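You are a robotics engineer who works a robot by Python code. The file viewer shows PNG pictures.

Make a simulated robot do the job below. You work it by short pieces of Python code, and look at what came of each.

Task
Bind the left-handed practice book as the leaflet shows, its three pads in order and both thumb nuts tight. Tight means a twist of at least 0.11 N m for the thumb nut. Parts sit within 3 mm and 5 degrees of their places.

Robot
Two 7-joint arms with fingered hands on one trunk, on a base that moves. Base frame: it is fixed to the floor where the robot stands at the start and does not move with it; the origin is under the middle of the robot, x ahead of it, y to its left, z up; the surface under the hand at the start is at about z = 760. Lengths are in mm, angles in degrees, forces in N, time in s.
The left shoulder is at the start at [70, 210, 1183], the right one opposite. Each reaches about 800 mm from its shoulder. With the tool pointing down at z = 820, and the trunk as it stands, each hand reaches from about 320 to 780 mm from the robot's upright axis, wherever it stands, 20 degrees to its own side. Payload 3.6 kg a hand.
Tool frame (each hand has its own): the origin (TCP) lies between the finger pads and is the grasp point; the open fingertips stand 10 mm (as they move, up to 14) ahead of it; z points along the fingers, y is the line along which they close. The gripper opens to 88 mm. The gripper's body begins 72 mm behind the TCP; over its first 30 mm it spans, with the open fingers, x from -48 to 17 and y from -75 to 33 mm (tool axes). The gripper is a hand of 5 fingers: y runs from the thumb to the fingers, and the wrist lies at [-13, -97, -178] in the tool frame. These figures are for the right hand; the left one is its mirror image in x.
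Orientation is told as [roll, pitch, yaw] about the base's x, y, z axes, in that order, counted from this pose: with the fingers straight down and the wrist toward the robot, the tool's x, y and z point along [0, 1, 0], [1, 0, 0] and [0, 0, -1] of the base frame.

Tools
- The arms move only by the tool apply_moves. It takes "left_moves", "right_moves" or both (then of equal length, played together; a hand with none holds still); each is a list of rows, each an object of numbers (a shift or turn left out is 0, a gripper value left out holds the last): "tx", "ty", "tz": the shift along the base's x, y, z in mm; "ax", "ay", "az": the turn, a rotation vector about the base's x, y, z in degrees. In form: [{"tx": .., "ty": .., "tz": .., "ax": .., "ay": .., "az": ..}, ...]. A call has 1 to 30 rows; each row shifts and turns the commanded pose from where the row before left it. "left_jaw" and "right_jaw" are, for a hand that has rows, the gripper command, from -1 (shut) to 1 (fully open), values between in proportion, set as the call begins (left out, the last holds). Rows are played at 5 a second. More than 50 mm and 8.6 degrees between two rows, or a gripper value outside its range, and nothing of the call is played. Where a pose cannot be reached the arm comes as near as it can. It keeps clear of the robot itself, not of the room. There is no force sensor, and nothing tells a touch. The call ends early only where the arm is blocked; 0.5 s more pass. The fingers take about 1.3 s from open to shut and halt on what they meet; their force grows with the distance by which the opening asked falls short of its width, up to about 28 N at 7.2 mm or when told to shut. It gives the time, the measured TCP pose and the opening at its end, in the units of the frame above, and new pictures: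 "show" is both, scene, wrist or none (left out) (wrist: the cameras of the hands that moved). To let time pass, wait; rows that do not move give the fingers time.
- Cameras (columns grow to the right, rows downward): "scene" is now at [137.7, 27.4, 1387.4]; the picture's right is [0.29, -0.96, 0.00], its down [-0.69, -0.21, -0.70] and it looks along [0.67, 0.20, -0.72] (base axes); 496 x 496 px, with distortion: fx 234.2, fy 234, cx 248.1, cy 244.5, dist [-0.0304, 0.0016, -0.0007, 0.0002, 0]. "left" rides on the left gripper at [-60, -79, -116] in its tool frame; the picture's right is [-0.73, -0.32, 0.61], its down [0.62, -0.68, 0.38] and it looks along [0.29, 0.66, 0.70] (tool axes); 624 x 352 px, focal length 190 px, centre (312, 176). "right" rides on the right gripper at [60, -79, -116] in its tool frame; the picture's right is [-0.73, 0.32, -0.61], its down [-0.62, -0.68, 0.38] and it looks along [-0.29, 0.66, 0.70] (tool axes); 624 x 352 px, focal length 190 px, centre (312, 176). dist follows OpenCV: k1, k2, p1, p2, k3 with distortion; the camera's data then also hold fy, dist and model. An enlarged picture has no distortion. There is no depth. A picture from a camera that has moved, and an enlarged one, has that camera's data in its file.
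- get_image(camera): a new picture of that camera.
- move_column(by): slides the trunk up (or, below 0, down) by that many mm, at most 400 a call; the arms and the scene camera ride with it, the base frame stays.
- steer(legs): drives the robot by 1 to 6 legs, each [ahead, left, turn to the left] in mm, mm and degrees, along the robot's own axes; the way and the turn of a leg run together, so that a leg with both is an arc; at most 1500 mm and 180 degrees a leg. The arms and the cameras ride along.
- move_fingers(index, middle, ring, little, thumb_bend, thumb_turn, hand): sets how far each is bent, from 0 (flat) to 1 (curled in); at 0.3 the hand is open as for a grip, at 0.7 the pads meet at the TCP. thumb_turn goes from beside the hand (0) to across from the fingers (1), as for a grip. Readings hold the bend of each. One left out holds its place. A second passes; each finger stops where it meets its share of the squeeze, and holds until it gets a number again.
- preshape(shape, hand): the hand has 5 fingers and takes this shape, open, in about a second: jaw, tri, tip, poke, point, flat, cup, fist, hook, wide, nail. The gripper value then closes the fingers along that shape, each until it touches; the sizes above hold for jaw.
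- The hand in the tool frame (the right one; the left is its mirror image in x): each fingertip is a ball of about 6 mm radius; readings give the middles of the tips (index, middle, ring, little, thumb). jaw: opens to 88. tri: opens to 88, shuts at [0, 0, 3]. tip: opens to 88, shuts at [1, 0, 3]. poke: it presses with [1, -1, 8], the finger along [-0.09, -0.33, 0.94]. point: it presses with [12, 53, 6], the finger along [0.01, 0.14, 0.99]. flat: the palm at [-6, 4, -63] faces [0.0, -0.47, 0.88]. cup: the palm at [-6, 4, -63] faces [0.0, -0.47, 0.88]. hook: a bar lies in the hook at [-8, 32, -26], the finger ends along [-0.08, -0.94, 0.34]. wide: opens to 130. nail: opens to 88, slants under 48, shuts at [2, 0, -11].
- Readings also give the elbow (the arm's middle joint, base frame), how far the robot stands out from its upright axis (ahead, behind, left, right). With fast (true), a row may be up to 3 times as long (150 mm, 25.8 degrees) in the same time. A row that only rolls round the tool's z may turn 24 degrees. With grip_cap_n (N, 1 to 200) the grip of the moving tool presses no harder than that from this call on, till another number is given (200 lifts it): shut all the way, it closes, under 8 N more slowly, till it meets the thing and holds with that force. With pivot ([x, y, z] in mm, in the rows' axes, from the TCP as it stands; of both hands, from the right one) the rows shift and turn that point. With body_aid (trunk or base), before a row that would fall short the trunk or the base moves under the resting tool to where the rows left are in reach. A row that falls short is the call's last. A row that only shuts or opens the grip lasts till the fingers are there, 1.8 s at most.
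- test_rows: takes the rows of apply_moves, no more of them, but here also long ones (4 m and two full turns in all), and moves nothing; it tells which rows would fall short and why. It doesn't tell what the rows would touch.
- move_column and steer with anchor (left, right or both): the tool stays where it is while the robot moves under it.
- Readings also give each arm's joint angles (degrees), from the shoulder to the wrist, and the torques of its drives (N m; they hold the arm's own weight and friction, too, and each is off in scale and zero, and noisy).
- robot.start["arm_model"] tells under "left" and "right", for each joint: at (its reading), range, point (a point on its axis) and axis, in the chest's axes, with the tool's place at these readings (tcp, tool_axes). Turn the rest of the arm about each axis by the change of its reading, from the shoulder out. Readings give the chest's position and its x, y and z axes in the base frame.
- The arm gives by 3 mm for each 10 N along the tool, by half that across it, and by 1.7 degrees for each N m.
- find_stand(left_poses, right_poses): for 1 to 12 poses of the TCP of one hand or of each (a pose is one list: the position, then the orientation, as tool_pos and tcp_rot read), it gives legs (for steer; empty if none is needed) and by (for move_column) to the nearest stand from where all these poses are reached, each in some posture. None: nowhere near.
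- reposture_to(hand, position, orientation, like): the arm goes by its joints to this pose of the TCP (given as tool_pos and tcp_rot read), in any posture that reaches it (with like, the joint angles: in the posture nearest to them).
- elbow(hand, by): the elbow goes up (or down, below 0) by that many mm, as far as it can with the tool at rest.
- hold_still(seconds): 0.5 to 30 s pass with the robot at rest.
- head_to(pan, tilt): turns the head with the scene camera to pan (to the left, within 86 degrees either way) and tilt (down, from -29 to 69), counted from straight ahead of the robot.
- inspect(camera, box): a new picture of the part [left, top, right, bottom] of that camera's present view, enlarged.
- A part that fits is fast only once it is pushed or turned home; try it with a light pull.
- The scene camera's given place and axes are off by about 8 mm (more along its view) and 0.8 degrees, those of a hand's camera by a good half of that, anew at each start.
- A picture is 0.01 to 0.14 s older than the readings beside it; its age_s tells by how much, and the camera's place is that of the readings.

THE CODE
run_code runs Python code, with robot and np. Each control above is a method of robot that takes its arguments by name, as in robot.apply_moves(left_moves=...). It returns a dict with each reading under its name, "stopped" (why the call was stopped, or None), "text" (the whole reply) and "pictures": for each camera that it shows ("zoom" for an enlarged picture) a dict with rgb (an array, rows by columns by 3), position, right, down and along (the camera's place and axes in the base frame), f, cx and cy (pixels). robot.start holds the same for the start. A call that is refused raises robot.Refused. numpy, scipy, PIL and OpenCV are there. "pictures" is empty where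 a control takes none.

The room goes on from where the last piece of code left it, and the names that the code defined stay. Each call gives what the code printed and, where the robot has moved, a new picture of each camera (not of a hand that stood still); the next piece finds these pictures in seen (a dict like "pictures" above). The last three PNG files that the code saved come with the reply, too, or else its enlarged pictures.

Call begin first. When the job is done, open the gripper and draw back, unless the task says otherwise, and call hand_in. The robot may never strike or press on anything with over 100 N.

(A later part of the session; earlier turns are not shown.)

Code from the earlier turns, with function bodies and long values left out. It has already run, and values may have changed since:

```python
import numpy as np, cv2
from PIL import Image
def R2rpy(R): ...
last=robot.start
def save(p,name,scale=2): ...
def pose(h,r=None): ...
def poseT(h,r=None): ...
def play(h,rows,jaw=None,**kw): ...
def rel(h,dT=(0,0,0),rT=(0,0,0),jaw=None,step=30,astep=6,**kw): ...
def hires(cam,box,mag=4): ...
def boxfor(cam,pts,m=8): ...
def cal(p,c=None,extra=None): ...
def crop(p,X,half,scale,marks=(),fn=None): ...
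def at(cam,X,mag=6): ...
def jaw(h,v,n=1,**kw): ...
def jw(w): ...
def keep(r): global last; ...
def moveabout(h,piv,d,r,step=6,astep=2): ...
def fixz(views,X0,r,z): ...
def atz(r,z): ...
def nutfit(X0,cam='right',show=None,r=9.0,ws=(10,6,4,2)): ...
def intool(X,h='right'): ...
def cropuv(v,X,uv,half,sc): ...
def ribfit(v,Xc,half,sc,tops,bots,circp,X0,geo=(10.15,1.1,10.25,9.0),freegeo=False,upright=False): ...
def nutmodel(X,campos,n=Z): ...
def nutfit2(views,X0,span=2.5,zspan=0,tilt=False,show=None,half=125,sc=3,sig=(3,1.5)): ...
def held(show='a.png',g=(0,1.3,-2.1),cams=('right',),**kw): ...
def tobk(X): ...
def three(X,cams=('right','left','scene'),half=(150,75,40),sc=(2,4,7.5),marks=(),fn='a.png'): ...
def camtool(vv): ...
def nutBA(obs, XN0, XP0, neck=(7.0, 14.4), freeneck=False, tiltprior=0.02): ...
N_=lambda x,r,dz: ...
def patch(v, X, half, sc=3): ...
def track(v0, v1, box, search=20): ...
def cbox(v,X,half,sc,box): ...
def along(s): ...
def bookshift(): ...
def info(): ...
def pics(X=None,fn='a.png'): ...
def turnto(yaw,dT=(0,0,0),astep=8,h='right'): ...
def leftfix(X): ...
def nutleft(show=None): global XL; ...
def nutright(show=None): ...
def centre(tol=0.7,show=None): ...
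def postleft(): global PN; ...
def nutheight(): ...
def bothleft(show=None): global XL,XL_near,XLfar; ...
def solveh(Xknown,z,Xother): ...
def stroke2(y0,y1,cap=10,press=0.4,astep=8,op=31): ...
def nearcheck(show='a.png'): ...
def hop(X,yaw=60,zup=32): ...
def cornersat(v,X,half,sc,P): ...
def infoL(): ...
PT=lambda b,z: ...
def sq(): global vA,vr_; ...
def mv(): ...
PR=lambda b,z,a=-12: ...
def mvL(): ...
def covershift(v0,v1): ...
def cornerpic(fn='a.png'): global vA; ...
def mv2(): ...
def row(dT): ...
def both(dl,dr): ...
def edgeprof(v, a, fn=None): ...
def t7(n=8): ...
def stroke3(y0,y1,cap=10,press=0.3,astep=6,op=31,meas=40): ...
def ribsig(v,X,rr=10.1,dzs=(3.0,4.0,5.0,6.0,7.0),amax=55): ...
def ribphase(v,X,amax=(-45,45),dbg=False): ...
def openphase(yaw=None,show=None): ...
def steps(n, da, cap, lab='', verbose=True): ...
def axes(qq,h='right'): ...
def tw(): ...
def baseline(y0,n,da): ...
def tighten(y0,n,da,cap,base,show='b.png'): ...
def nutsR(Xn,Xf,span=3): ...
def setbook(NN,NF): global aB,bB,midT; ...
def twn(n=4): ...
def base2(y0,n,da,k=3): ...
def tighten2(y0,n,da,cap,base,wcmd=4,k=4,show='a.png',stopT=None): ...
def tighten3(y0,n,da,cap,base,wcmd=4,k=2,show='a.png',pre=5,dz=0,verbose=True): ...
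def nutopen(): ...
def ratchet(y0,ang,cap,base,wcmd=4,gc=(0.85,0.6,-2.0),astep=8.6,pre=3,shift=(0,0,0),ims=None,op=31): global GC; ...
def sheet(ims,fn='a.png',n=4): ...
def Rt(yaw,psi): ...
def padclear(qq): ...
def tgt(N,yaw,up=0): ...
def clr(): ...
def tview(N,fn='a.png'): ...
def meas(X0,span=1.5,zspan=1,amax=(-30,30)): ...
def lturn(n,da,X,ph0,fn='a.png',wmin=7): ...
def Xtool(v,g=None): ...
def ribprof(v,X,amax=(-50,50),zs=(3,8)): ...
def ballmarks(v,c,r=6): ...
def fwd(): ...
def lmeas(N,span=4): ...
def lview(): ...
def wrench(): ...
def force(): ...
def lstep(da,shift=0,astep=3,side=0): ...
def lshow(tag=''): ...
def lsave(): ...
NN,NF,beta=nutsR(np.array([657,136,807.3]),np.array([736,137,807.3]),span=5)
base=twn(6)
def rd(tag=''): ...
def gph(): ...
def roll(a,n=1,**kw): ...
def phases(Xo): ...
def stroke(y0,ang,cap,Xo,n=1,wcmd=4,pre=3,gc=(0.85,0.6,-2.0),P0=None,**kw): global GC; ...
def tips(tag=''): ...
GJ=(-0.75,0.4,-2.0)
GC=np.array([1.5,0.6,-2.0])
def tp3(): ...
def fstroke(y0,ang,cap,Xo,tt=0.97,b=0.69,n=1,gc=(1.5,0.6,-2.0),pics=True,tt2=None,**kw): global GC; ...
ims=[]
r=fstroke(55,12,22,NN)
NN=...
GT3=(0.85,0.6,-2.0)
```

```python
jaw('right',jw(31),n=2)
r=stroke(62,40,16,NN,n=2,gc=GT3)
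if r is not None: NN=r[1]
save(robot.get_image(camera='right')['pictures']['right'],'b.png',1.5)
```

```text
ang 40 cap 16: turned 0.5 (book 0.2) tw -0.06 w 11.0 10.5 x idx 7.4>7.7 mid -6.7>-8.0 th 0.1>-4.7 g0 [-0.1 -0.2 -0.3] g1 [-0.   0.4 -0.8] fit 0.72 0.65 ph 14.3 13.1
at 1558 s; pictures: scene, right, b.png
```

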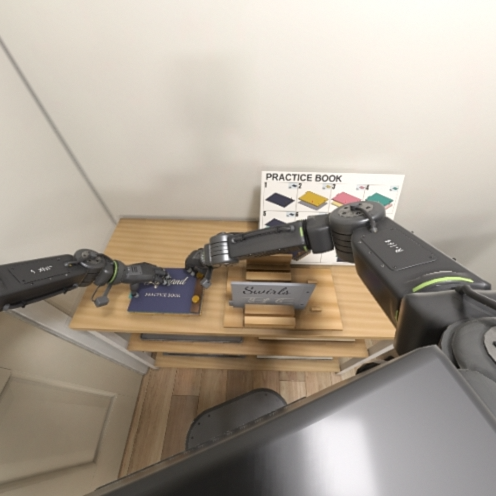

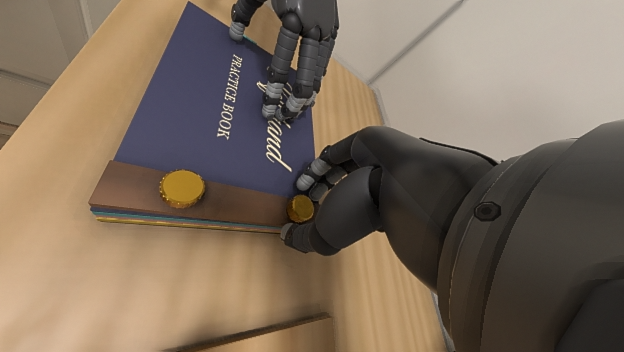

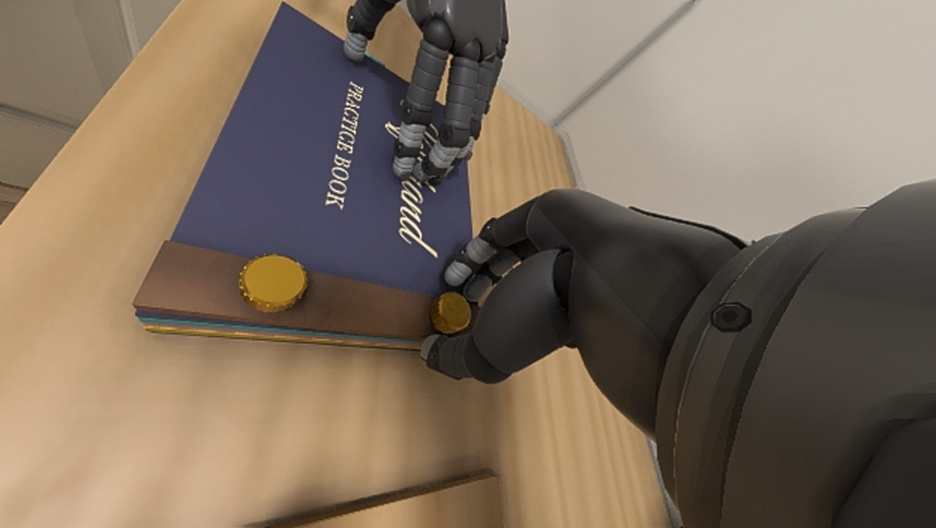

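```python
rel('right',(0,0,32),step=10); keep(robot.preshape(shape='jaw',hand='right')); jaw('right',jw(31),n=5); tips()
GC=np.array(GJ); hop(NF,yaw=55,zup=0)
def stroke(y0,ang,cap,Xo,n=1,wcmd=4,pre=3,gc=(0.85,0.6,-2.0),pics=True,**kw):
    global GC
    GC=np.array(gc,float); turnto(y0)
    for j in range(3):
        g,R,s,p0=nutopen()
        if s<0.55 or np.linalg.norm(g-GC)>7: print('lost nut',g,s); return None
        if np.linalg.norm(g-GC)<0.9 or j==2: break
        rel('right',R@(g-GC))
    g,R,s,p0,q0,xo,so=phases(Xo) if Xo is not None else (g,R,s,p0,0,None,0)
    z=pose('right')[1][:,2]; rows=[{}]*pre+[dict(ax=float(z[0]*ang/n),ay=float(z[1]*ang/n),az=float(z[2]*ang/n))]*n
    play('right',rows,jw(wcmd),grip_cap_n=cap,**kw); T=tw()-base; tp=np.array(last['right_fingertips']); w1=last['right_grip_width']; s1=tp3(); bd=last['right_bend']
    if pics: v=at('right',poseT('right')[0]); ims.append(crop(v,camtool(v)[0],150,1.3))
    jaw('right',jw(31),n=2); g1,R,s,p1=nutopen()
    if s<0.55 or np.linalg.norm(g1-GC)>5: print('nut moved',g1-GC,s,s1); return None
    turnto(y0)
    g1,R,s,p1,q1,xo1,so1=phases(xo) if Xo is not None else (*nutopen(),0,None,0); db=(q0-q1+7.5)%15-7.5; d=(p0-p1-db+1.5)%15-1.5
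    print('ang %g cap %g: turned %.1f (book %.1f) tw %.2f w %.1f'%(ang,cap,d,db,T,w1),s1,'g0',np.round(g-GC,1),'g1',np.round(g1-GC,1),'fit %.2f %.2f'%(s,so1),'ph %.1f %.1f'%(p1,q1))
    if s<0.55 or tp[4][1]>-8: return None
    return d,xo1
ims=[]
for a,cap in ((18,25),(18,28)):
    r=stroke(55,a,cap,NN,gc=GJ,wcmd=3,pre=4)
    if r is None: break
    NN=r[1]
sheet(ims,'a.png',2)
```

```text
jaw 31.3 [0.56, 0.56, 0.56, 0.56, 0.55, 1.0] [[5.1, 21.0, 2.9], [-10.1, 21.4, 2.4], [-22.8, 21.4, 0.0], [-35.9, 24.1, -9.5], [0.3, -21.6, 1.2]]
hop [ 1.4 -2.3  9.4] 0.65
ang 18 cap 25: turned 0.0 (book 0.0) tw -0.02 w 9.2 i(7.0 9.0 3.3) m(-9.6 10.2 2.5) t(-1.4 -13.1 1.5) g0 [0.5 0.1 0.3] g1 [ 0.3 -0.1  1.1] fit 0.71 0.63 ph 14.2 13.3
ang 18 cap 28: turned -0.1 (book 0.6) tw 0.05 w 2.7 i(2.3 3.9 1.9) m(-9.2 9.0 4.2) t(6.1 1.9 -2.3) g0 [-0.5  0.7  0.4] g1 [-1.4 -2.5  1.5] fit 0.63 0.61 ph 13.7 12.4
at 1598 s; pictures: scene, right, a.png
```

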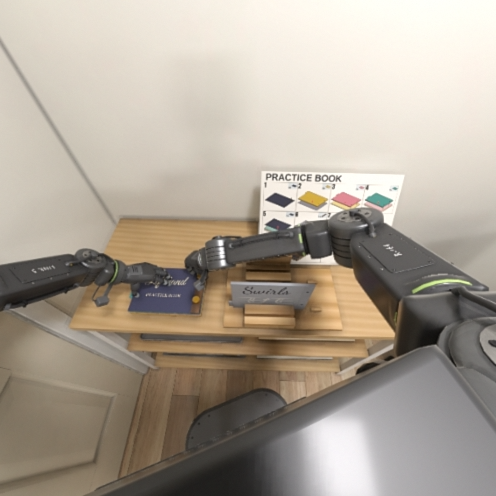

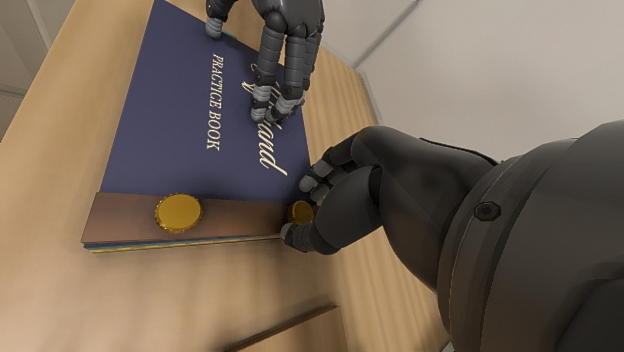

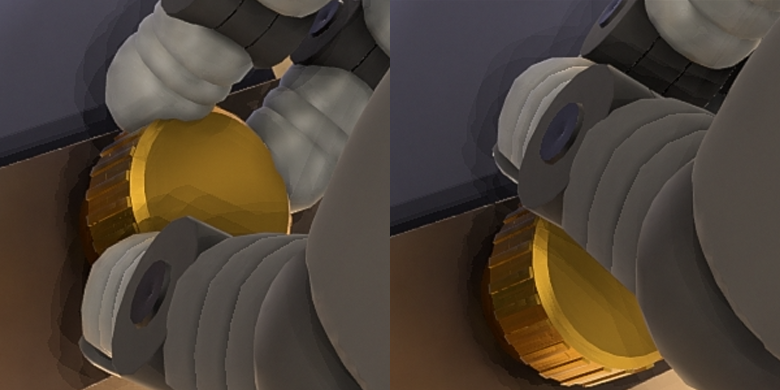

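```python
rel('right',(0,0,32),step=10); keep(robot.preshape(shape='tri',hand='right')); jaw('right',jw(31),n=4)
NN,NF,beta=nutsR(NN,NF,span=6)
GC=np.array(GT3); hop(NF,yaw=58,zup=0)
def astroke(y0,cap,Xo,steps=8,da=5,first=10,tt=0.975,wcmd=3,gc=GT3,fn='a.png',xt=-0.5,dtt=0.008,pre=3,ttmin=0.945):
    global GC
    GC=np.array(gc,float); turnto(y0)
    for j in range(3):
        g,R,s,p0=nutopen()
        if s<0.55 or np.linalg.norm(g-GC)>7: print('lost nut',g,s); return None
        if np.linalg.norm(g-GC)<0.9 or j==2: break
        rel('right',R@(g-GC))
    g,R,s,p0,q0,xo,so=phases(Xo) if Xo is not None else (g,R,s,p0,0,None,0)
    box=boxfor('right',[poseT('right')[0]],3); Lg=[]
    def log(tag):
        tp=np.array(last['right_fingertips']); Lg.append((tag,last['time'],tp3(),dict(last),hires('right',box,6))); return tp[4]
    z=pose('right')[1][:,2]; rr=lambda a:dict(ax=float(z[0]*a),ay=float(z[1]*a),az=float(z[2]*a))
    play('right',[{}]*pre+[rr(first/2)]*2,jw(wcmd),grip_cap_n=cap); th=log('wind'); ok=True
    if th[1]<-8:
        keep(robot.move_fingers(hand='right',thumb_turn=tt)); th=log('tt%.3f'%tt)
        for i in range(steps):
            if th[1]>-8 or th[0]>5.5 or th[0]<-6.5: ok=False; break
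            if th[0]<xt-2.2 and tt-dtt>=ttmin:
                tt-=dtt; keep(robot.move_fingers(hand='right',thumb_turn=tt)); th=log('tt%.3f'%tt)
            play('right',[rr(da)]); th=log('roll')
    else: ok=False
    jaw('right',jw(31),n=2)
    global last
    sv=last; prev=p0; tot=0; im=[]; Ts=[]
    for tag,t,s3,rd_,v in Lg:
        last=rd_; T=tw()-base; o,R=camtool(v); x,s=nutfit2(v,o+R@GC,span=2.5,zspan=0); ph=ribphase(v,x[:3],amax=(-45,10))[0]; d=(ph-prev+11.5)%15-11.5; tot-=d; prev=ph
        print('%8s t%.1f tw %5.2f nut %5.1f w %.1f'%(tag,t-Lg[0][1],T,tot,rd_['right_grip_width']),s3,'g',np.round(((x[:3]-o)@R)[:2],1),'%.2f'%s); im.append(crop(v,o,150,1.3)); Ts.append(T)
    last=sv; sheet(im,fn)
    g1,R,s,p1=nutopen(); d=(p1-prev+7.5)%15-7.5; print('open: turned %.1f'%(tot-d),'mean tw %.3f'%np.mean(Ts[1:] or [0]),np.round(g1-GC,1),'%.2f'%s,'ok',ok,'ph %.1f>%.1f'%(p0,p1))
    return (tot-d) if ok and s>0.55 else None
r=astroke(58,22,NN)
```

```text
[651.9 132.1 807.3] 0.64 [12.67  0.06]
[731.7 131.2 807.3] 0.58 [14.29  0.06]
beta -0.68 len 79.9 rel phases [np.float64(13.4), np.float64(15.0)]
hop [ 0.9  1.6 12.1] 0.68
    wind t0.0 tw  0.15 nut   1.4 w 10.7 i(5.3 10.9 3.2) m(-6.8 11.8 3.4) t(-2.2 -13.2 2.3) g [0.6 1. ] 0.52
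 tt0.975 t1.5 tw -0.01 nut   0.9 w 0.1 i(6.3 10.4 2.9) m(-6.9 9.5 1.3) t(11.8 9.0 -7.2) g [-0.3 -1.3] 0.41
open: turned 0.3 mean tw -0.008 [-0.4  0.3  0.1] 0.72 ok False ph 14.4>14.0
at 1627 s; pictures: scene, right, a.png
```

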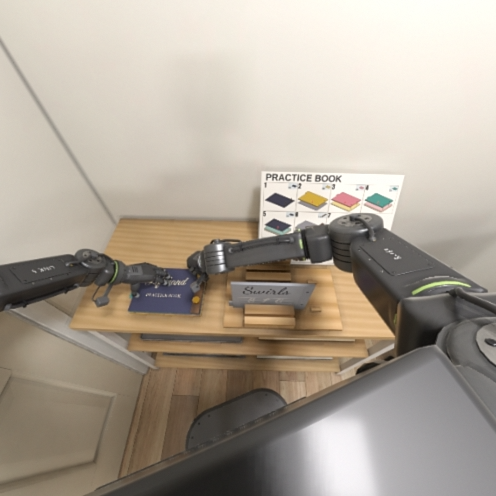

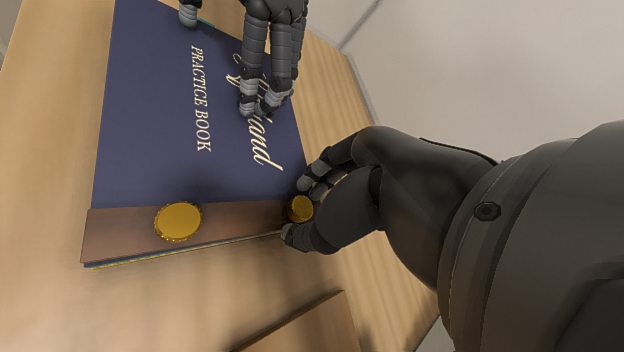

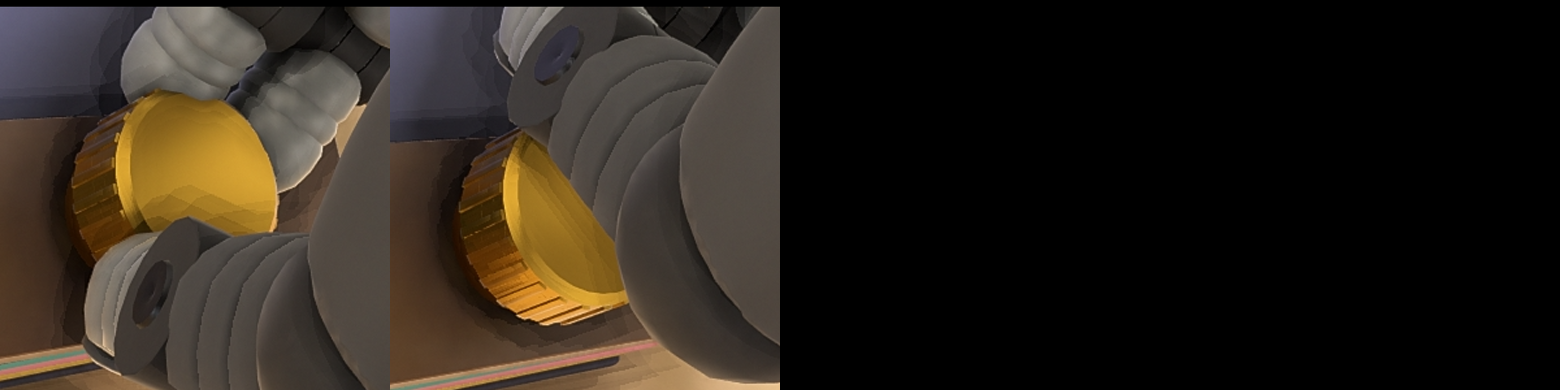

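```python
def fullw(rd_):
    qq=np.array(rd_['right_joint angles']); A,L,R=axes(qq); return A,L,R,np.array(rd_['right_joint torques'])
def path(y0,n,da,cap=None,k=2,wcmd=4,gc=GT3,shift=None,pics=False):
    global GC
    GC=np.array(gc,float); turnto(y0+4); rel('right',(0,0,0),(0,0,-4))
    for j in range(3):
        g,R,s,p0=nutopen()
        if s<0.55 or np.linalg.norm(g-GC)>7: print('lost nut',g,s); return None
        if np.linalg.norm(g-GC)<0.9 or j==2: break
        rel('right',R@(g-GC))
    if cap: jaw('right',jw(wcmd),n=3,grip_cap_n=cap)
    out=[]; box=boxfor('right',[poseT('right')[0]],3); V_=[]
    for i in range(n):
        d=np.zeros(3) if shift is None or i>=len(shift) else poseT('right')[1]@np.array(shift[i],float)
        rel('right',d,(0,0,-da),astep=8.6); rs=[dict(last)]
        for j in range(k-1): rel('right',(0,0,0)); rs.append(dict(last))
        out.append(rs); th=last['right_fingertips'][4]
        if pics: V_.append(hires('right',box,6))
        if cap and (th[1]>-8 or th[0]>5.5 or th[0]<-6.5): print('guard',th); break
    if cap:
        jaw('right',jw(31),n=2); g1,R,s,p1=nutopen(); print('phase %.1f > %.1f'%(p0,p1),np.round(g1-GC,1))
        if pics:
            prev=p0;tot=0;im=[];tt_=[]
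            for v in V_:
                o,R=camtool(v); x,s=nutfit2(v,o+R@GC,span=2.5,zspan=0); ph=ribphase(v,x[:3],amax=(-45,10))[0]; d=(ph-prev+11.5)%15-11.5; tot-=d; prev=ph; tt_.append(tot); im.append(crop(v,o,150,1.3))
            print('nut',np.round(tt_),'end %.1f'%(tot-((p1-prev+7.5)%15-7.5))); sheet(im,'a.png')
    return out
def compare(B,Gp,skip=3):
    Ts=[]
    for i,(b,g) in enumerate(zip(B,Gp)):
        A,L,R,_=fullw(g[0]); tb=np.mean([r['right_joint torques'] for bb in B[max(0,i-1):i+2] for r in bb],0); tg=np.mean([r['right_joint torques'] for r in g],0); dt=(tg-tb)[4:]
        M=np.stack([L[4:]@R[:,0],L[4:]@R[:,1],A[4:]@R[:,2]],1); f=np.linalg.solve(M,dt); Ts.append(f[2]); tp=np.array(g[-1]['right_fingertips'])
        print(i,'dt',np.round(dt,2),'Fx %.1f Fy %.1f Tz %.3f'%tuple(f),'i',tp[0],'m',tp[1],'t',tp[4])
    print('mean twist %.3f +- %.3f'%(np.mean(Ts[skip:]),np.std(Ts[skip:])/np.sqrt(max(1,len(Ts[skip:])-1))))
B0=path(58,12,4,k=3)
print(np.round([np.mean([r['right_joint torques'][4:] for r in b],0) for b in B0],2).T)
G16=path(58,12,4,cap=16,k=2,pics=True); compare(B0,G16)
```

```text
[[-0.23 -0.24 -0.25 -0.34 -0.32 -0.32 -0.36 -0.36 -0.4  -0.38 -0.41 -0.43]
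 [ 0.29  0.23  0.16  0.16  0.16  0.12  0.11  0.07  0.06  0.05  0.1   0.01]
 [ 0.04  0.03  0.06  0.05  0.03  0.06  0.02  0.03  0.06  0.07  0.03  0.03]]
phase 14.3 > 13.2 [-0.1 -0.2 -0.4]
nut [ 1.  1.  1.  2. -1. -0.  2.  2.  4. 10. 21. 19.] end 16.1
0 dt [-0.17  0.08  0.07] Fx -0.4 Fy 1.8 Tz 0.079 i [7.7 9.7 3.5] m [-6.8 10.8  3.2] t [ -1.1 -14.2   2.5]
1 dt [-0.16 -0.13  0.02] Fx -1.0 Fy 0.7 Tz 0.056 i [7.7 9.3 3. ] m [-7.3 11.   3.1] t [ -1.1 -14.    2.2]
2 dt [-0.14 -0.01  0.08] Fx -0.3 Fy 1.2 Tz 0.100 i [ 7.  10.1  4. ] m [-7.3 11.   3.1] t [ -1.1 -14.    2.2]
3 dt [-0.24 -0.57 -0.03] Fx -3.0 Fy -0.0 Tz 0.069 i [7.6 9.5 2.2] m [-7.7 11.4  2.4] t [  2.1 -13.    2.4]
4 dt [-0.2  -0.87 -0.08] Fx -4.2 Fy -0.8 Tz 0.070 i [7.6 9.5 2.2] m [-7.7 11.4  2.4] t [  1.7 -12.7   1.9]
5 dt [-0.48 -0.48 -0.02] Fx -2.9 Fy 2.2 Tz 0.053 i [9.  8.6 3.3] m [-7.7 11.4  2.4] t [  0.2 -13.4   1.7]
6 dt [-0.38 -1.09 -0.04] Fx -5.3 Fy 0.7 Tz 0.139 i [6.9 8.7 3.2] m [-7.7 11.4  2.4] t [ -0.2 -13.    2.3]
7 dt [-0.48 -0.97 -0.05] Fx -4.9 Fy 1.7 Tz 0.094 i [7.7 8.1 3.2] m [-7.7 11.4  2.4] t [ -2.  -13.4   2.4]
8 dt [-0.15 -0.91 -0.07] Fx -4.4 Fy -0.1 Tz 0.074 i [6.9 9.3 3. ] m [-7.2 12.9  2.6] t [ -0.3 -13.1   1.8]
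9 dt [ 0.09 -1.01 -0.03] Fx -4.6 Fy -1.2 Tz 0.142 i [7.5 7.8 3.8] m [-7.2 12.9  2.6] t [  5.2 -11.8   1.9]
10 dt [-0.08 -1.2  -0.07] Fx -5.6 Fy -0.0 Tz 0.124 i [7.5 7.8 3.8] m [-7.2 12.9  2.6] t [  2.9 -12.4   2.4]
11 dt [-0.01 -1.47 -0.12] Fx -7.0 Fy -0.2 Tz 0.105 i [7.5 7.8 3.8] m [-7.8 12.3  3.3] t [  0.3 -12.3   2. ]
mean twist 0.097 +- 0.011
at 1671 s; pictures: scene, right, a.png
```

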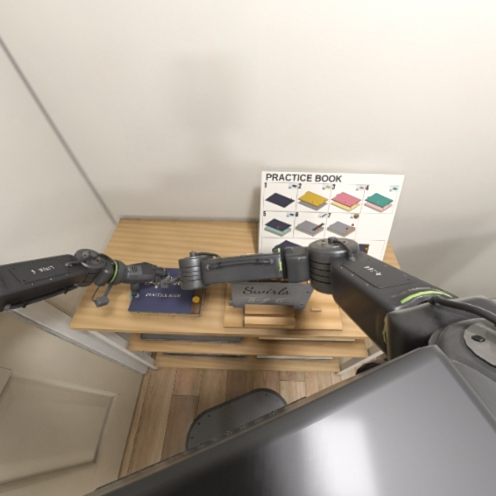

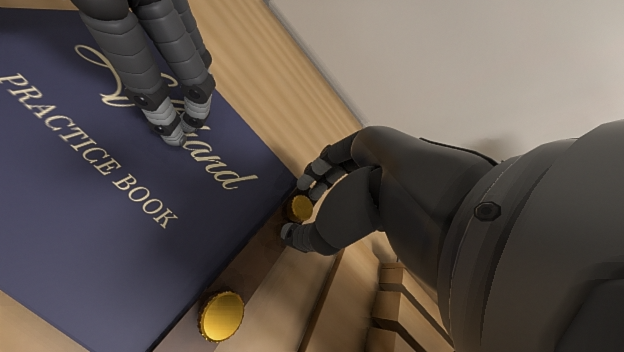

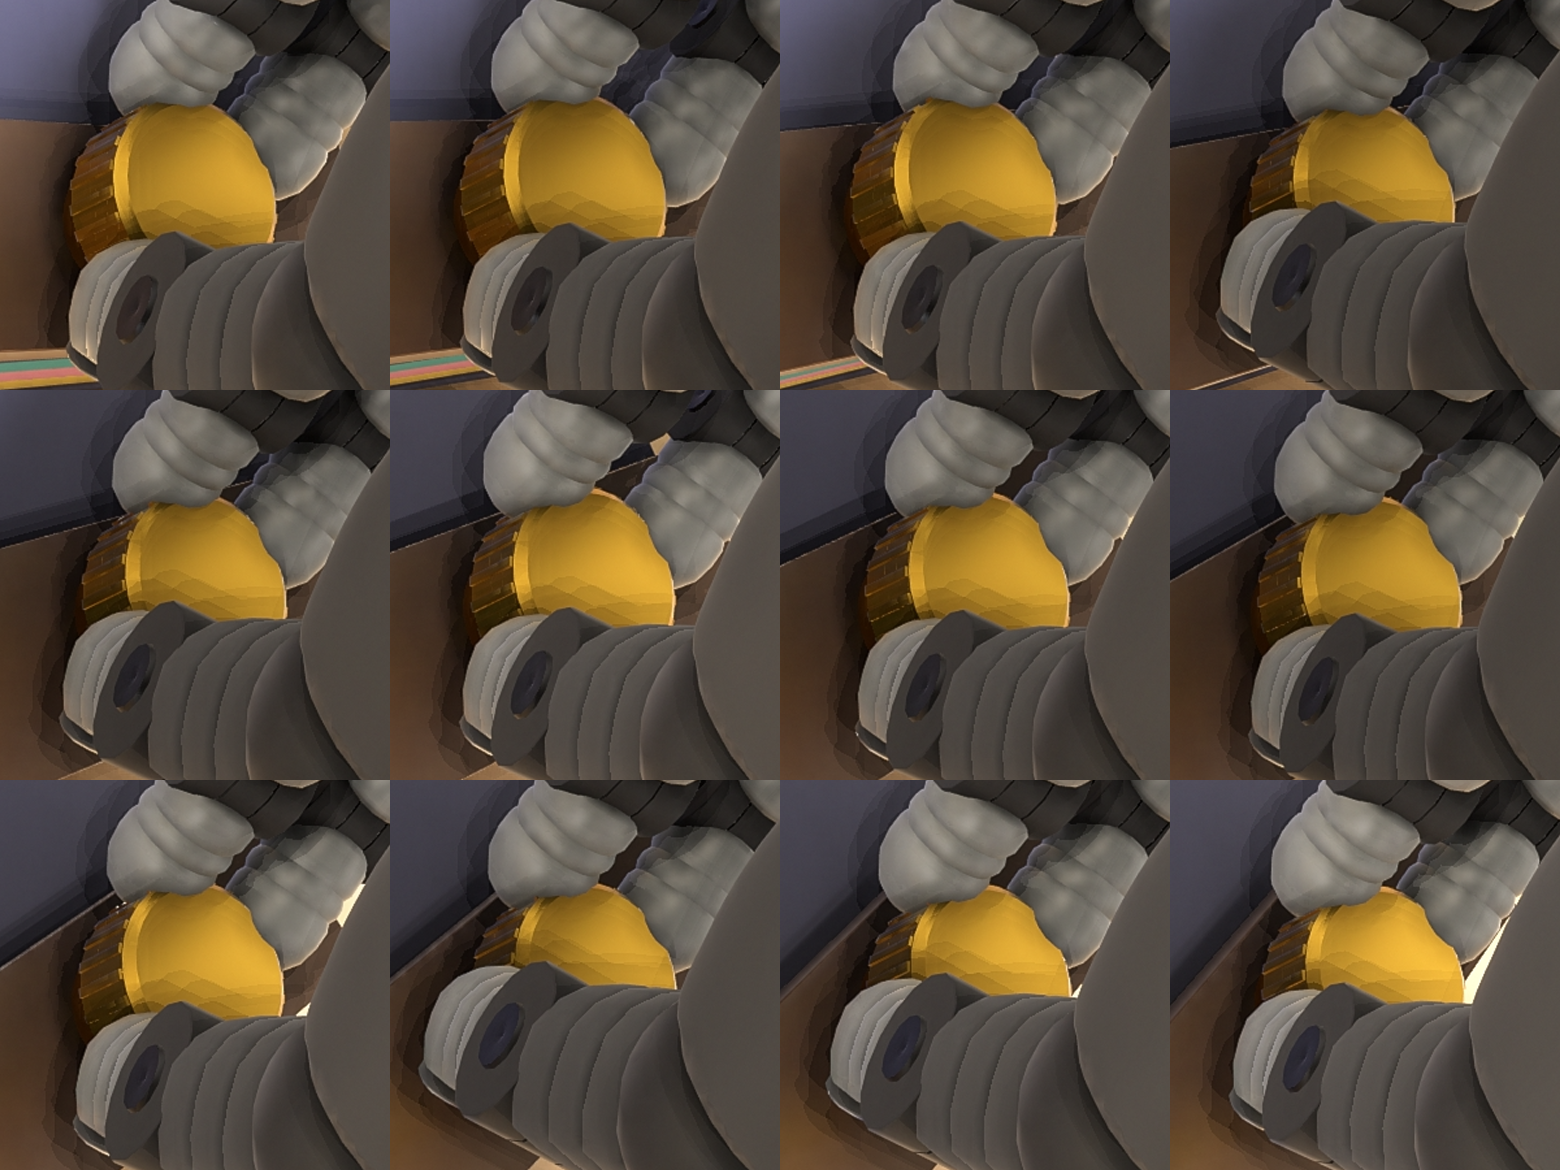

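```python
turnto(58); rel('right',(0,0,24),step=10)
jaw('right',-1,n=5,grip_cap_n=12); tips()
def circ(P):
    A=2*(P[1:,:2]-P[0,:2]); b=(P[1:,:2]**2).sum(1)-(P[0,:2]**2).sum(); c=np.linalg.solve(A,b); return c,np.linalg.norm(P[0,:2]-c)
tp=np.array(last['right_fingertips'])[[0,1,4]]; print(circ(tp))
v=at('right',poseT('right')[0]+[0,0,-10]); o,R=camtool(v); x,s=nutfit2(v,NF,span=4,zspan=2); print(np.round((x[:3]-o)@R,1),s)
W=o+(tp+[0.87,0.7,0])@R.T
vL=at('left',NF+[0,0,12])
Image.fromarray(np.hstack([crop(v,NF+[0,0,10],200,2,[nutmodel(x[:3],cal(v)['position'])[0]]+[ballmarks(v,w) for w in W]),crop(vL,NF+[0,0,10],200,2)])).save('b.png')
```

```text
tri 0.0 [0.7, 0.72, 1.0, 1.0, 0.73, 1.0] [[7.5, 1.5, 3.6], [-8.2, -0.4, 2.0], [-21.3, -6.6, -53.2], [-29.7, -5.9, -57.3], [0.3, -1.5, 0.4]]
(array([-1.996, 14.15 ]), np.float64(15.81759564977144))
[ 0.2  1.8 23.4] 0.5224394929189811
at 1681 s; pictures: scene, right, b.png
```

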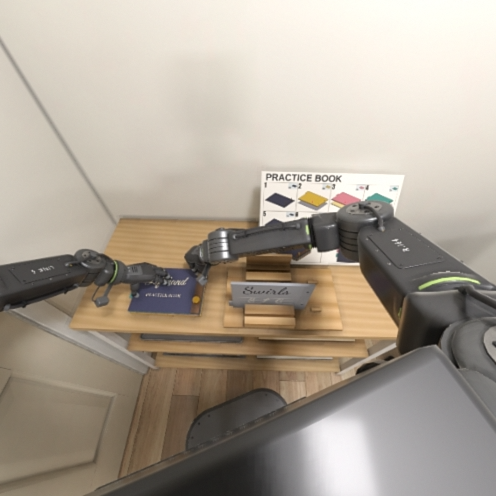

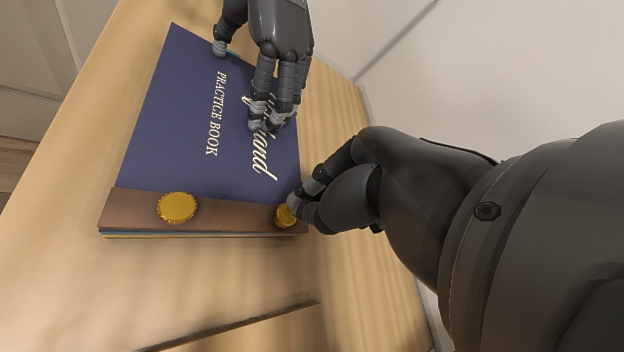

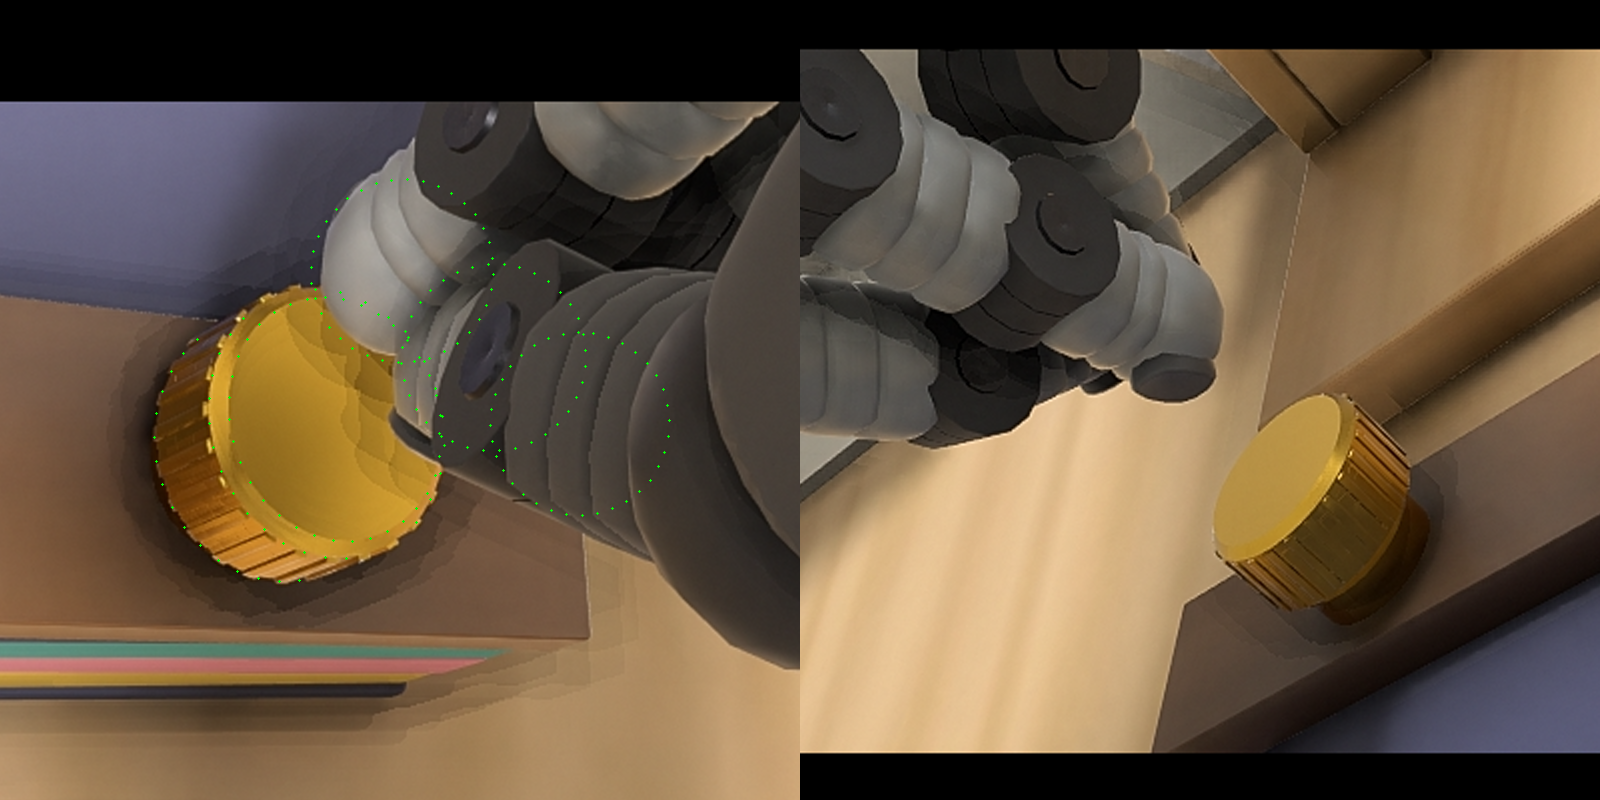

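```python
jaw('right',jw(16),n=3,grip_cap_n=200); tips()
GTOP=np.array([0.87,0.7+14.2,12.0])
def topcentre(tol=0.5,show=None):
    for j in range(3):
        o,R=poseT('right'); v=at('right',o+R@GTOP); o,R=camtool(v); x,s=nutfit2(v,o+R@GTOP,span=3,zspan=2,show=show); g=(x[:3]-o)@R; print('top g-err',np.round(g-GTOP,1),'%.2f'%s,'ph %.1f'%ribphase(v,x[:3])[0])
        if s<0.45 or np.linalg.norm(g-GTOP)>6: return None
        if np.linalg.norm(g-GTOP)<tol*1.6: return ribphase(v,x[:3])[0]
        rel('right',R@(g-GTOP))
    return ribphase(v,x[:3])[0]
o,R=poseT('right'); rel('right',R@(np.array([0.2,1.8,23.0])-GTOP-[0,0,4]),step=6); rel('right',(0,0,-4))
p0=topcentre(show='a.png')
z0=poseT('right')[0][2]; tq0=np.array(last['right_joint torques']); ims=[]
def prs(tag=''):
    o,R=poseT('right'); A,L,Rf,t=fullw(last); dt=t-tq0; Fz=(L[:4]@Rf[:,2])@dt[:4]/((L[:4]@Rf[:,2])**2).sum()
    print(tag,'z %.1f'%o[2],np.round(R2rpy(R),1),tp3(),'dt',np.round(dt,1),'Fz~%.0f'%Fz); v=at('right',o+R@GTOP); ims.append(crop(v,Xtool(v,GTOP-[0,0,3])-[0,0,5],150,1.3)); return Fz
if p0 is not None:
    for i,dz in enumerate((4,3,3,3)):
        rel('right',(0,0,-dz),step=2); Fz=prs('cmd %.1f'%(z0-4-3*i))
        if Fz>35: break
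    sheet(ims,'b.png')
```

```text
tri 16.6 [0.63, 0.63, 0.95, 0.96, 0.62, 1.0] [[8.7, 14.0, 3.1], [-8.5, 14.6, 3.3], [-21.0, -6.5, -46.6], [-29.8, -6.2, -51.7], [0.4, -14.7, 2.8]]
top g-err [-0.3 -0.4  1. ] 0.59 ph 13.2
top g-err [-0.3  0.7  1. ] 0.59 ph 13.0
top g-err [ 1.5 -2.  -2.9] 0.59 ph 14.0
cmd 817.4 z 817.7 [-0.1  0.  57.9] i(8.7 14.0 3.1) m(-8.5 14.6 3.3) t(0.4 -14.7 2.8) dt [-0.9 -1.2 -0.4 -0.3  0.1  0.1 -0.1] Fz~1
cmd 814.4 z 816.1 [-0.1 -0.2 58. ] i(6.6 13.1 3.3) m(-7.1 12.4 2.8) t(0.4 -14.7 2.8) dt [-2.8 -0.8 -2.4 -0.4  0.4 -0.2 -0.1] Fz~6
cmd 811.4 z 816.2 [ 0.  -0.3 57.9] i(5.9 12.3 3.1) m(-7.1 12.4 2.8) t(0.4 -14.7 2.8) dt [-5.3 -0.2 -4.2 -1.5  0.6 -0.6 -0.2] Fz~12
cmd 808.4 z 816.2 [-0.1 -0.7 57.8] i(5.9 12.3 3.1) m(-8.6 14.5 2.9) t(0.4 -14.7 2.8) dt [-9.1 -0.4 -6.4 -1.4  1.  -0.9 -0.1] Fz~19
at 1697 s; pictures: scene, right, a.png, b.png
```

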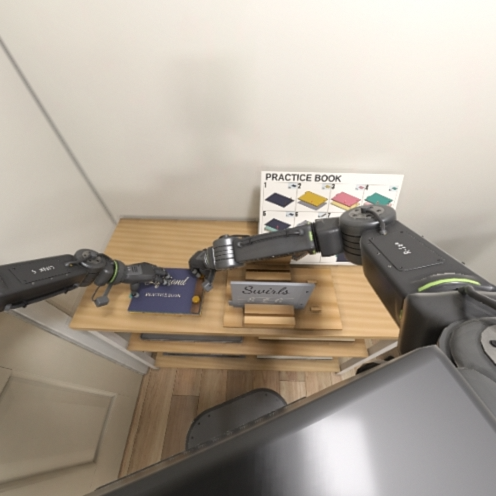

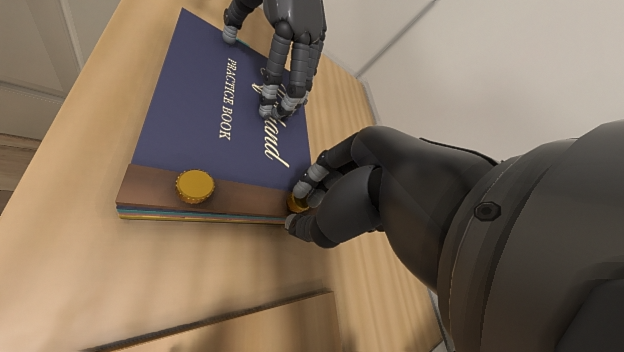

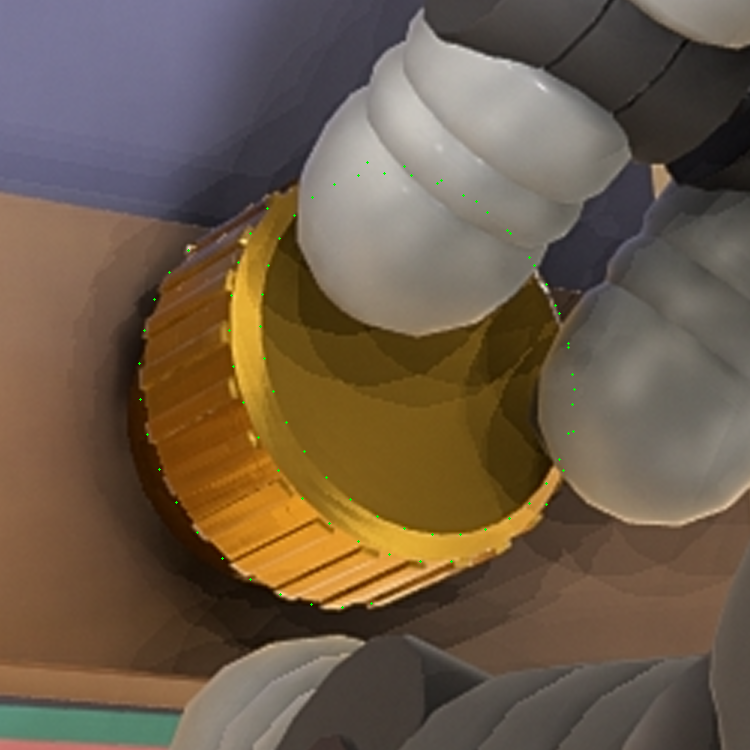

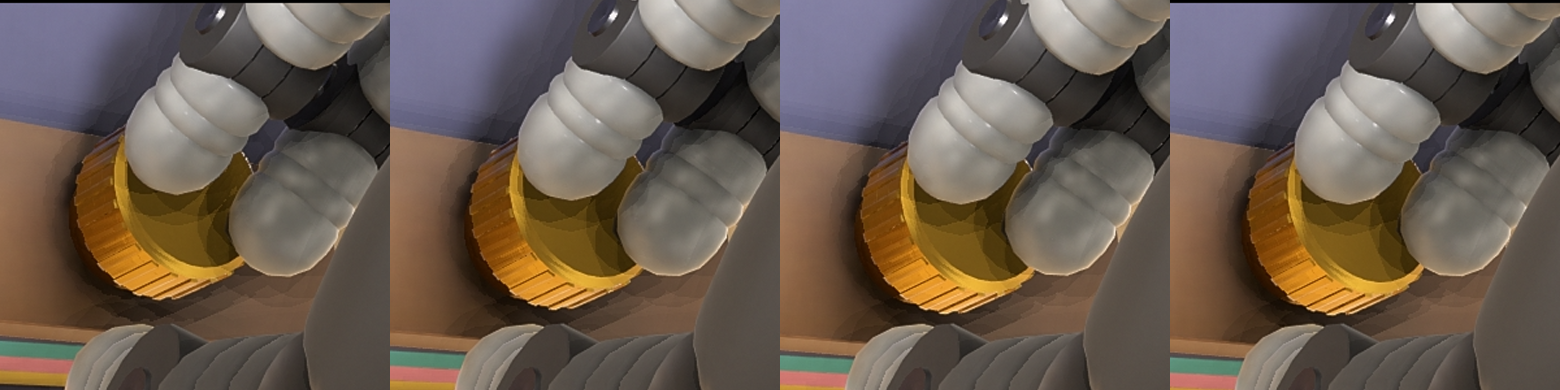

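```python
def topmeas(zt=9.0,v=None,g0=(0.87,14.5),span=4):
    if v is None: o,R=poseT('right'); v=at('right',o+R@GTOP)
    o,R=camtool(v); x,s=nutfit2(v,o+R@np.array([g0[0],g0[1],zt]),span=span,zspan=0); g=(x[:3]-o)@R; ph=ribphase(v,x[:3]); return v,x[:3],g-[0.87,0.7,0],s,ph
v,x,g,s,ph=topmeas(); print(np.round(g,1),s,ph); o,R=camtool(v); tp=np.array(last['right_fingertips']); W=o+(tp[:2]+[0.87,0.7,0])@R.T
vL=at('left',x+[0,0,4]); xl,sl=nutfit2(vL,x,span=4,sig=(2,1))
Image.fromarray(np.hstack([crop(v,x,150,2.6,[nutmodel(x,cal(v)['position'])[0]]+[ballmarks(v,w) for w in W]),crop(vL,x+[0,0,4],150,2.6,[nutmodel(xl[:3],cal(vL)['position'])[0]])])).save('c.png')
```

```text
[-0.6 14.5  9. ] 0.5329273391777244 (np.float64(3.124590253998635), np.float64(0.0049127220041248615))
at 1700 s; pictures: c.png
```

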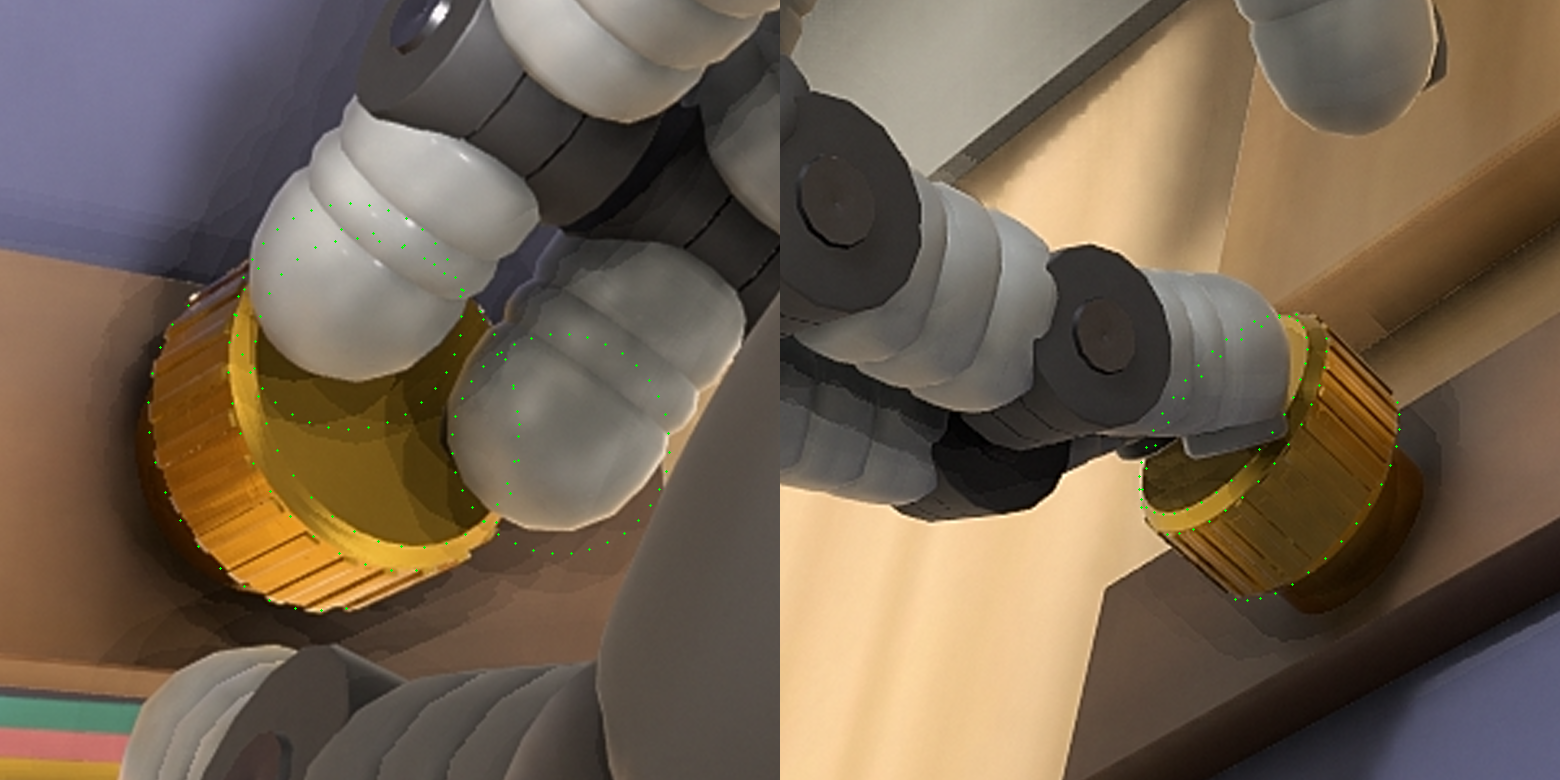

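```python
from scipy.ndimage import gaussian_filter1d as gf
def ribph2(v,X,am=(-55,55)):
    st=ribprof(v,X,am).astype(np.float32).sum(2); d=cal(v)['position']-X; aa=np.arctan2(d[1],d[0])+np.radians(np.arange(am[0],am[1],0.25))
    s=np.log(st[28:82].mean(0)+20); s=np.abs(gf(s,1.5,order=1)); s=s-gf(s,40); c=np.mean(s*np.hanning(len(s))**0.5*np.exp(24j*aa)); return np.degrees(np.angle(c))/24%15,abs(c)*100
box0=boxfor('left',[xl[:3]],3); vL0=hires('left',box0,6); XL=nutfit2(vL0,xl[:3],span=2,sig=(2,1))[0][:3]
SL=[];IM=[]
def tshow(tag=''):
    o,R=poseT('right'); A,L,Rf,t=fullw(last); dt=t-tq0; Fz=(L[:4]@Rf[:,2])@dt[:4]/((L[:4]@Rf[:,2])**2).sum(); s3=tp3(); tp=np.array(last['right_fingertips'])
    vL=lview(); v=at('right',o+R@GTOP); v,x,g,s,ph=topmeas(v=v,span=2); xl,sl=nutfit2(vL,XL,span=1.5,sig=(2,1))
    SL.append(ribprof(vL,xl[:3],(-70,70))); IM.append(np.vstack([crop(vL,XL,100,2),crop(v,Xtool(v,GTOP-[0,0,3])-[0,0,5],133.4,1.5)[:400,:400]]))
    print(tag,'z %.1f'%o[2],np.round(R2rpy(R),1),s3[:-18],'Fz~%.0f'%Fz,'g',np.round(g[:2],1),'phR %.1f (%.3f) phL %.1f (%.2f) phR2 %.1f (%.2f)'%(ph+ribph2(vL,xl[:3])+ribph2(v,x)),'dL',np.round(xl[:2]-XL[:2],1),dt[4:].round(2))
    return o[2],tp,g
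def ttwist(da,piv=(-0.4,14.3,9.0),d=(0,0,0),astep=4):
    o,R=poseT('right'); moveabout('right',o+R@np.array(piv),R@np.array(d,float),np.array([0,0,-da]),astep=astep)
tshow('20N'); rel('right',(0,0,-5.5),step=2); z,tp,g=tshow('40N')
for i in range(4):
    if z<813 or max(abs(tp[0,0]),abs(tp[1,0]))>11: print('guard'); break
    ttwist(4); z,tp,g=tshow('tw')
lsave()
```

```text
20N z 816.2 [-0.1 -0.7 57.8] i(5.9 12.3 3.1) m(-8.6 14.5 2.9 Fz~19 g [-0.2 14.1] phR 2.7 (0.005) phL 11.4 (0.16) phR2 11.1 (0.32) dL [-0.1 -0. ] [ 1.01 -0.94 -0.11]
40N z 815.9 [ 0.  -1.3 57.9] i(7.1 14.3 3.2) m(-7.7 12.9 2.9 Fz~31 g [-1.1 13.3] phR 13.8 (0.009) phL 12.4 (0.18) phR2 10.9 (0.32) dL [ 1.7 -1. ] [ 1.36 -1.78 -0.23]
tw z 816.5 [ 0.1 -1.3 54.2] i(7.2 13.5 3.4) m(-7.0 13.8 2.7 Fz~30 g [-0.7 13.7] phR 6.2 (0.004) phL 11.1 (0.10) phR2 11.4 (0.30) dL [-0.4  1.1] [ 1.31 -1.71 -0.21]
tw z 816.8 [ 0.5 -1.3 50.2] i(7.9 12.4 2.8) m(-7.1 15.2 3.0 Fz~30 g [-0.5 13.4] phR 12.6 (0.013) phL 12.6 (0.19) phR2 10.6 (0.32) dL [ 1.1 -0.9] [ 1.64 -1.36 -0.02]
tw z 816.8 [-0.2 -1.5 46.5] i(7.1 14.8 2.8) m(-7.1 15.2 3.0 Fz~28 g [-0.7 13.2] phR 13.7 (0.017) phL 11.7 (0.12) phR2 11.1 (0.28) dL [-0.   0.2] [ 1.94 -0.9   0.01]
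tw z 817.0 [ 0.  -1.5 42.4] i(8.0 16.0 3.7) m(-7.1 15.2 3.0 Fz~32 g [-0.8 12.9] phR 12.4 (0.025) phL 11.2 (0.14) phR2 11.5 (0.30) dL [ 0.6 -0.3] [ 2.26 -1.2  -0.18]
at 1710 s; pictures: scene, right, a.png, b.png
```

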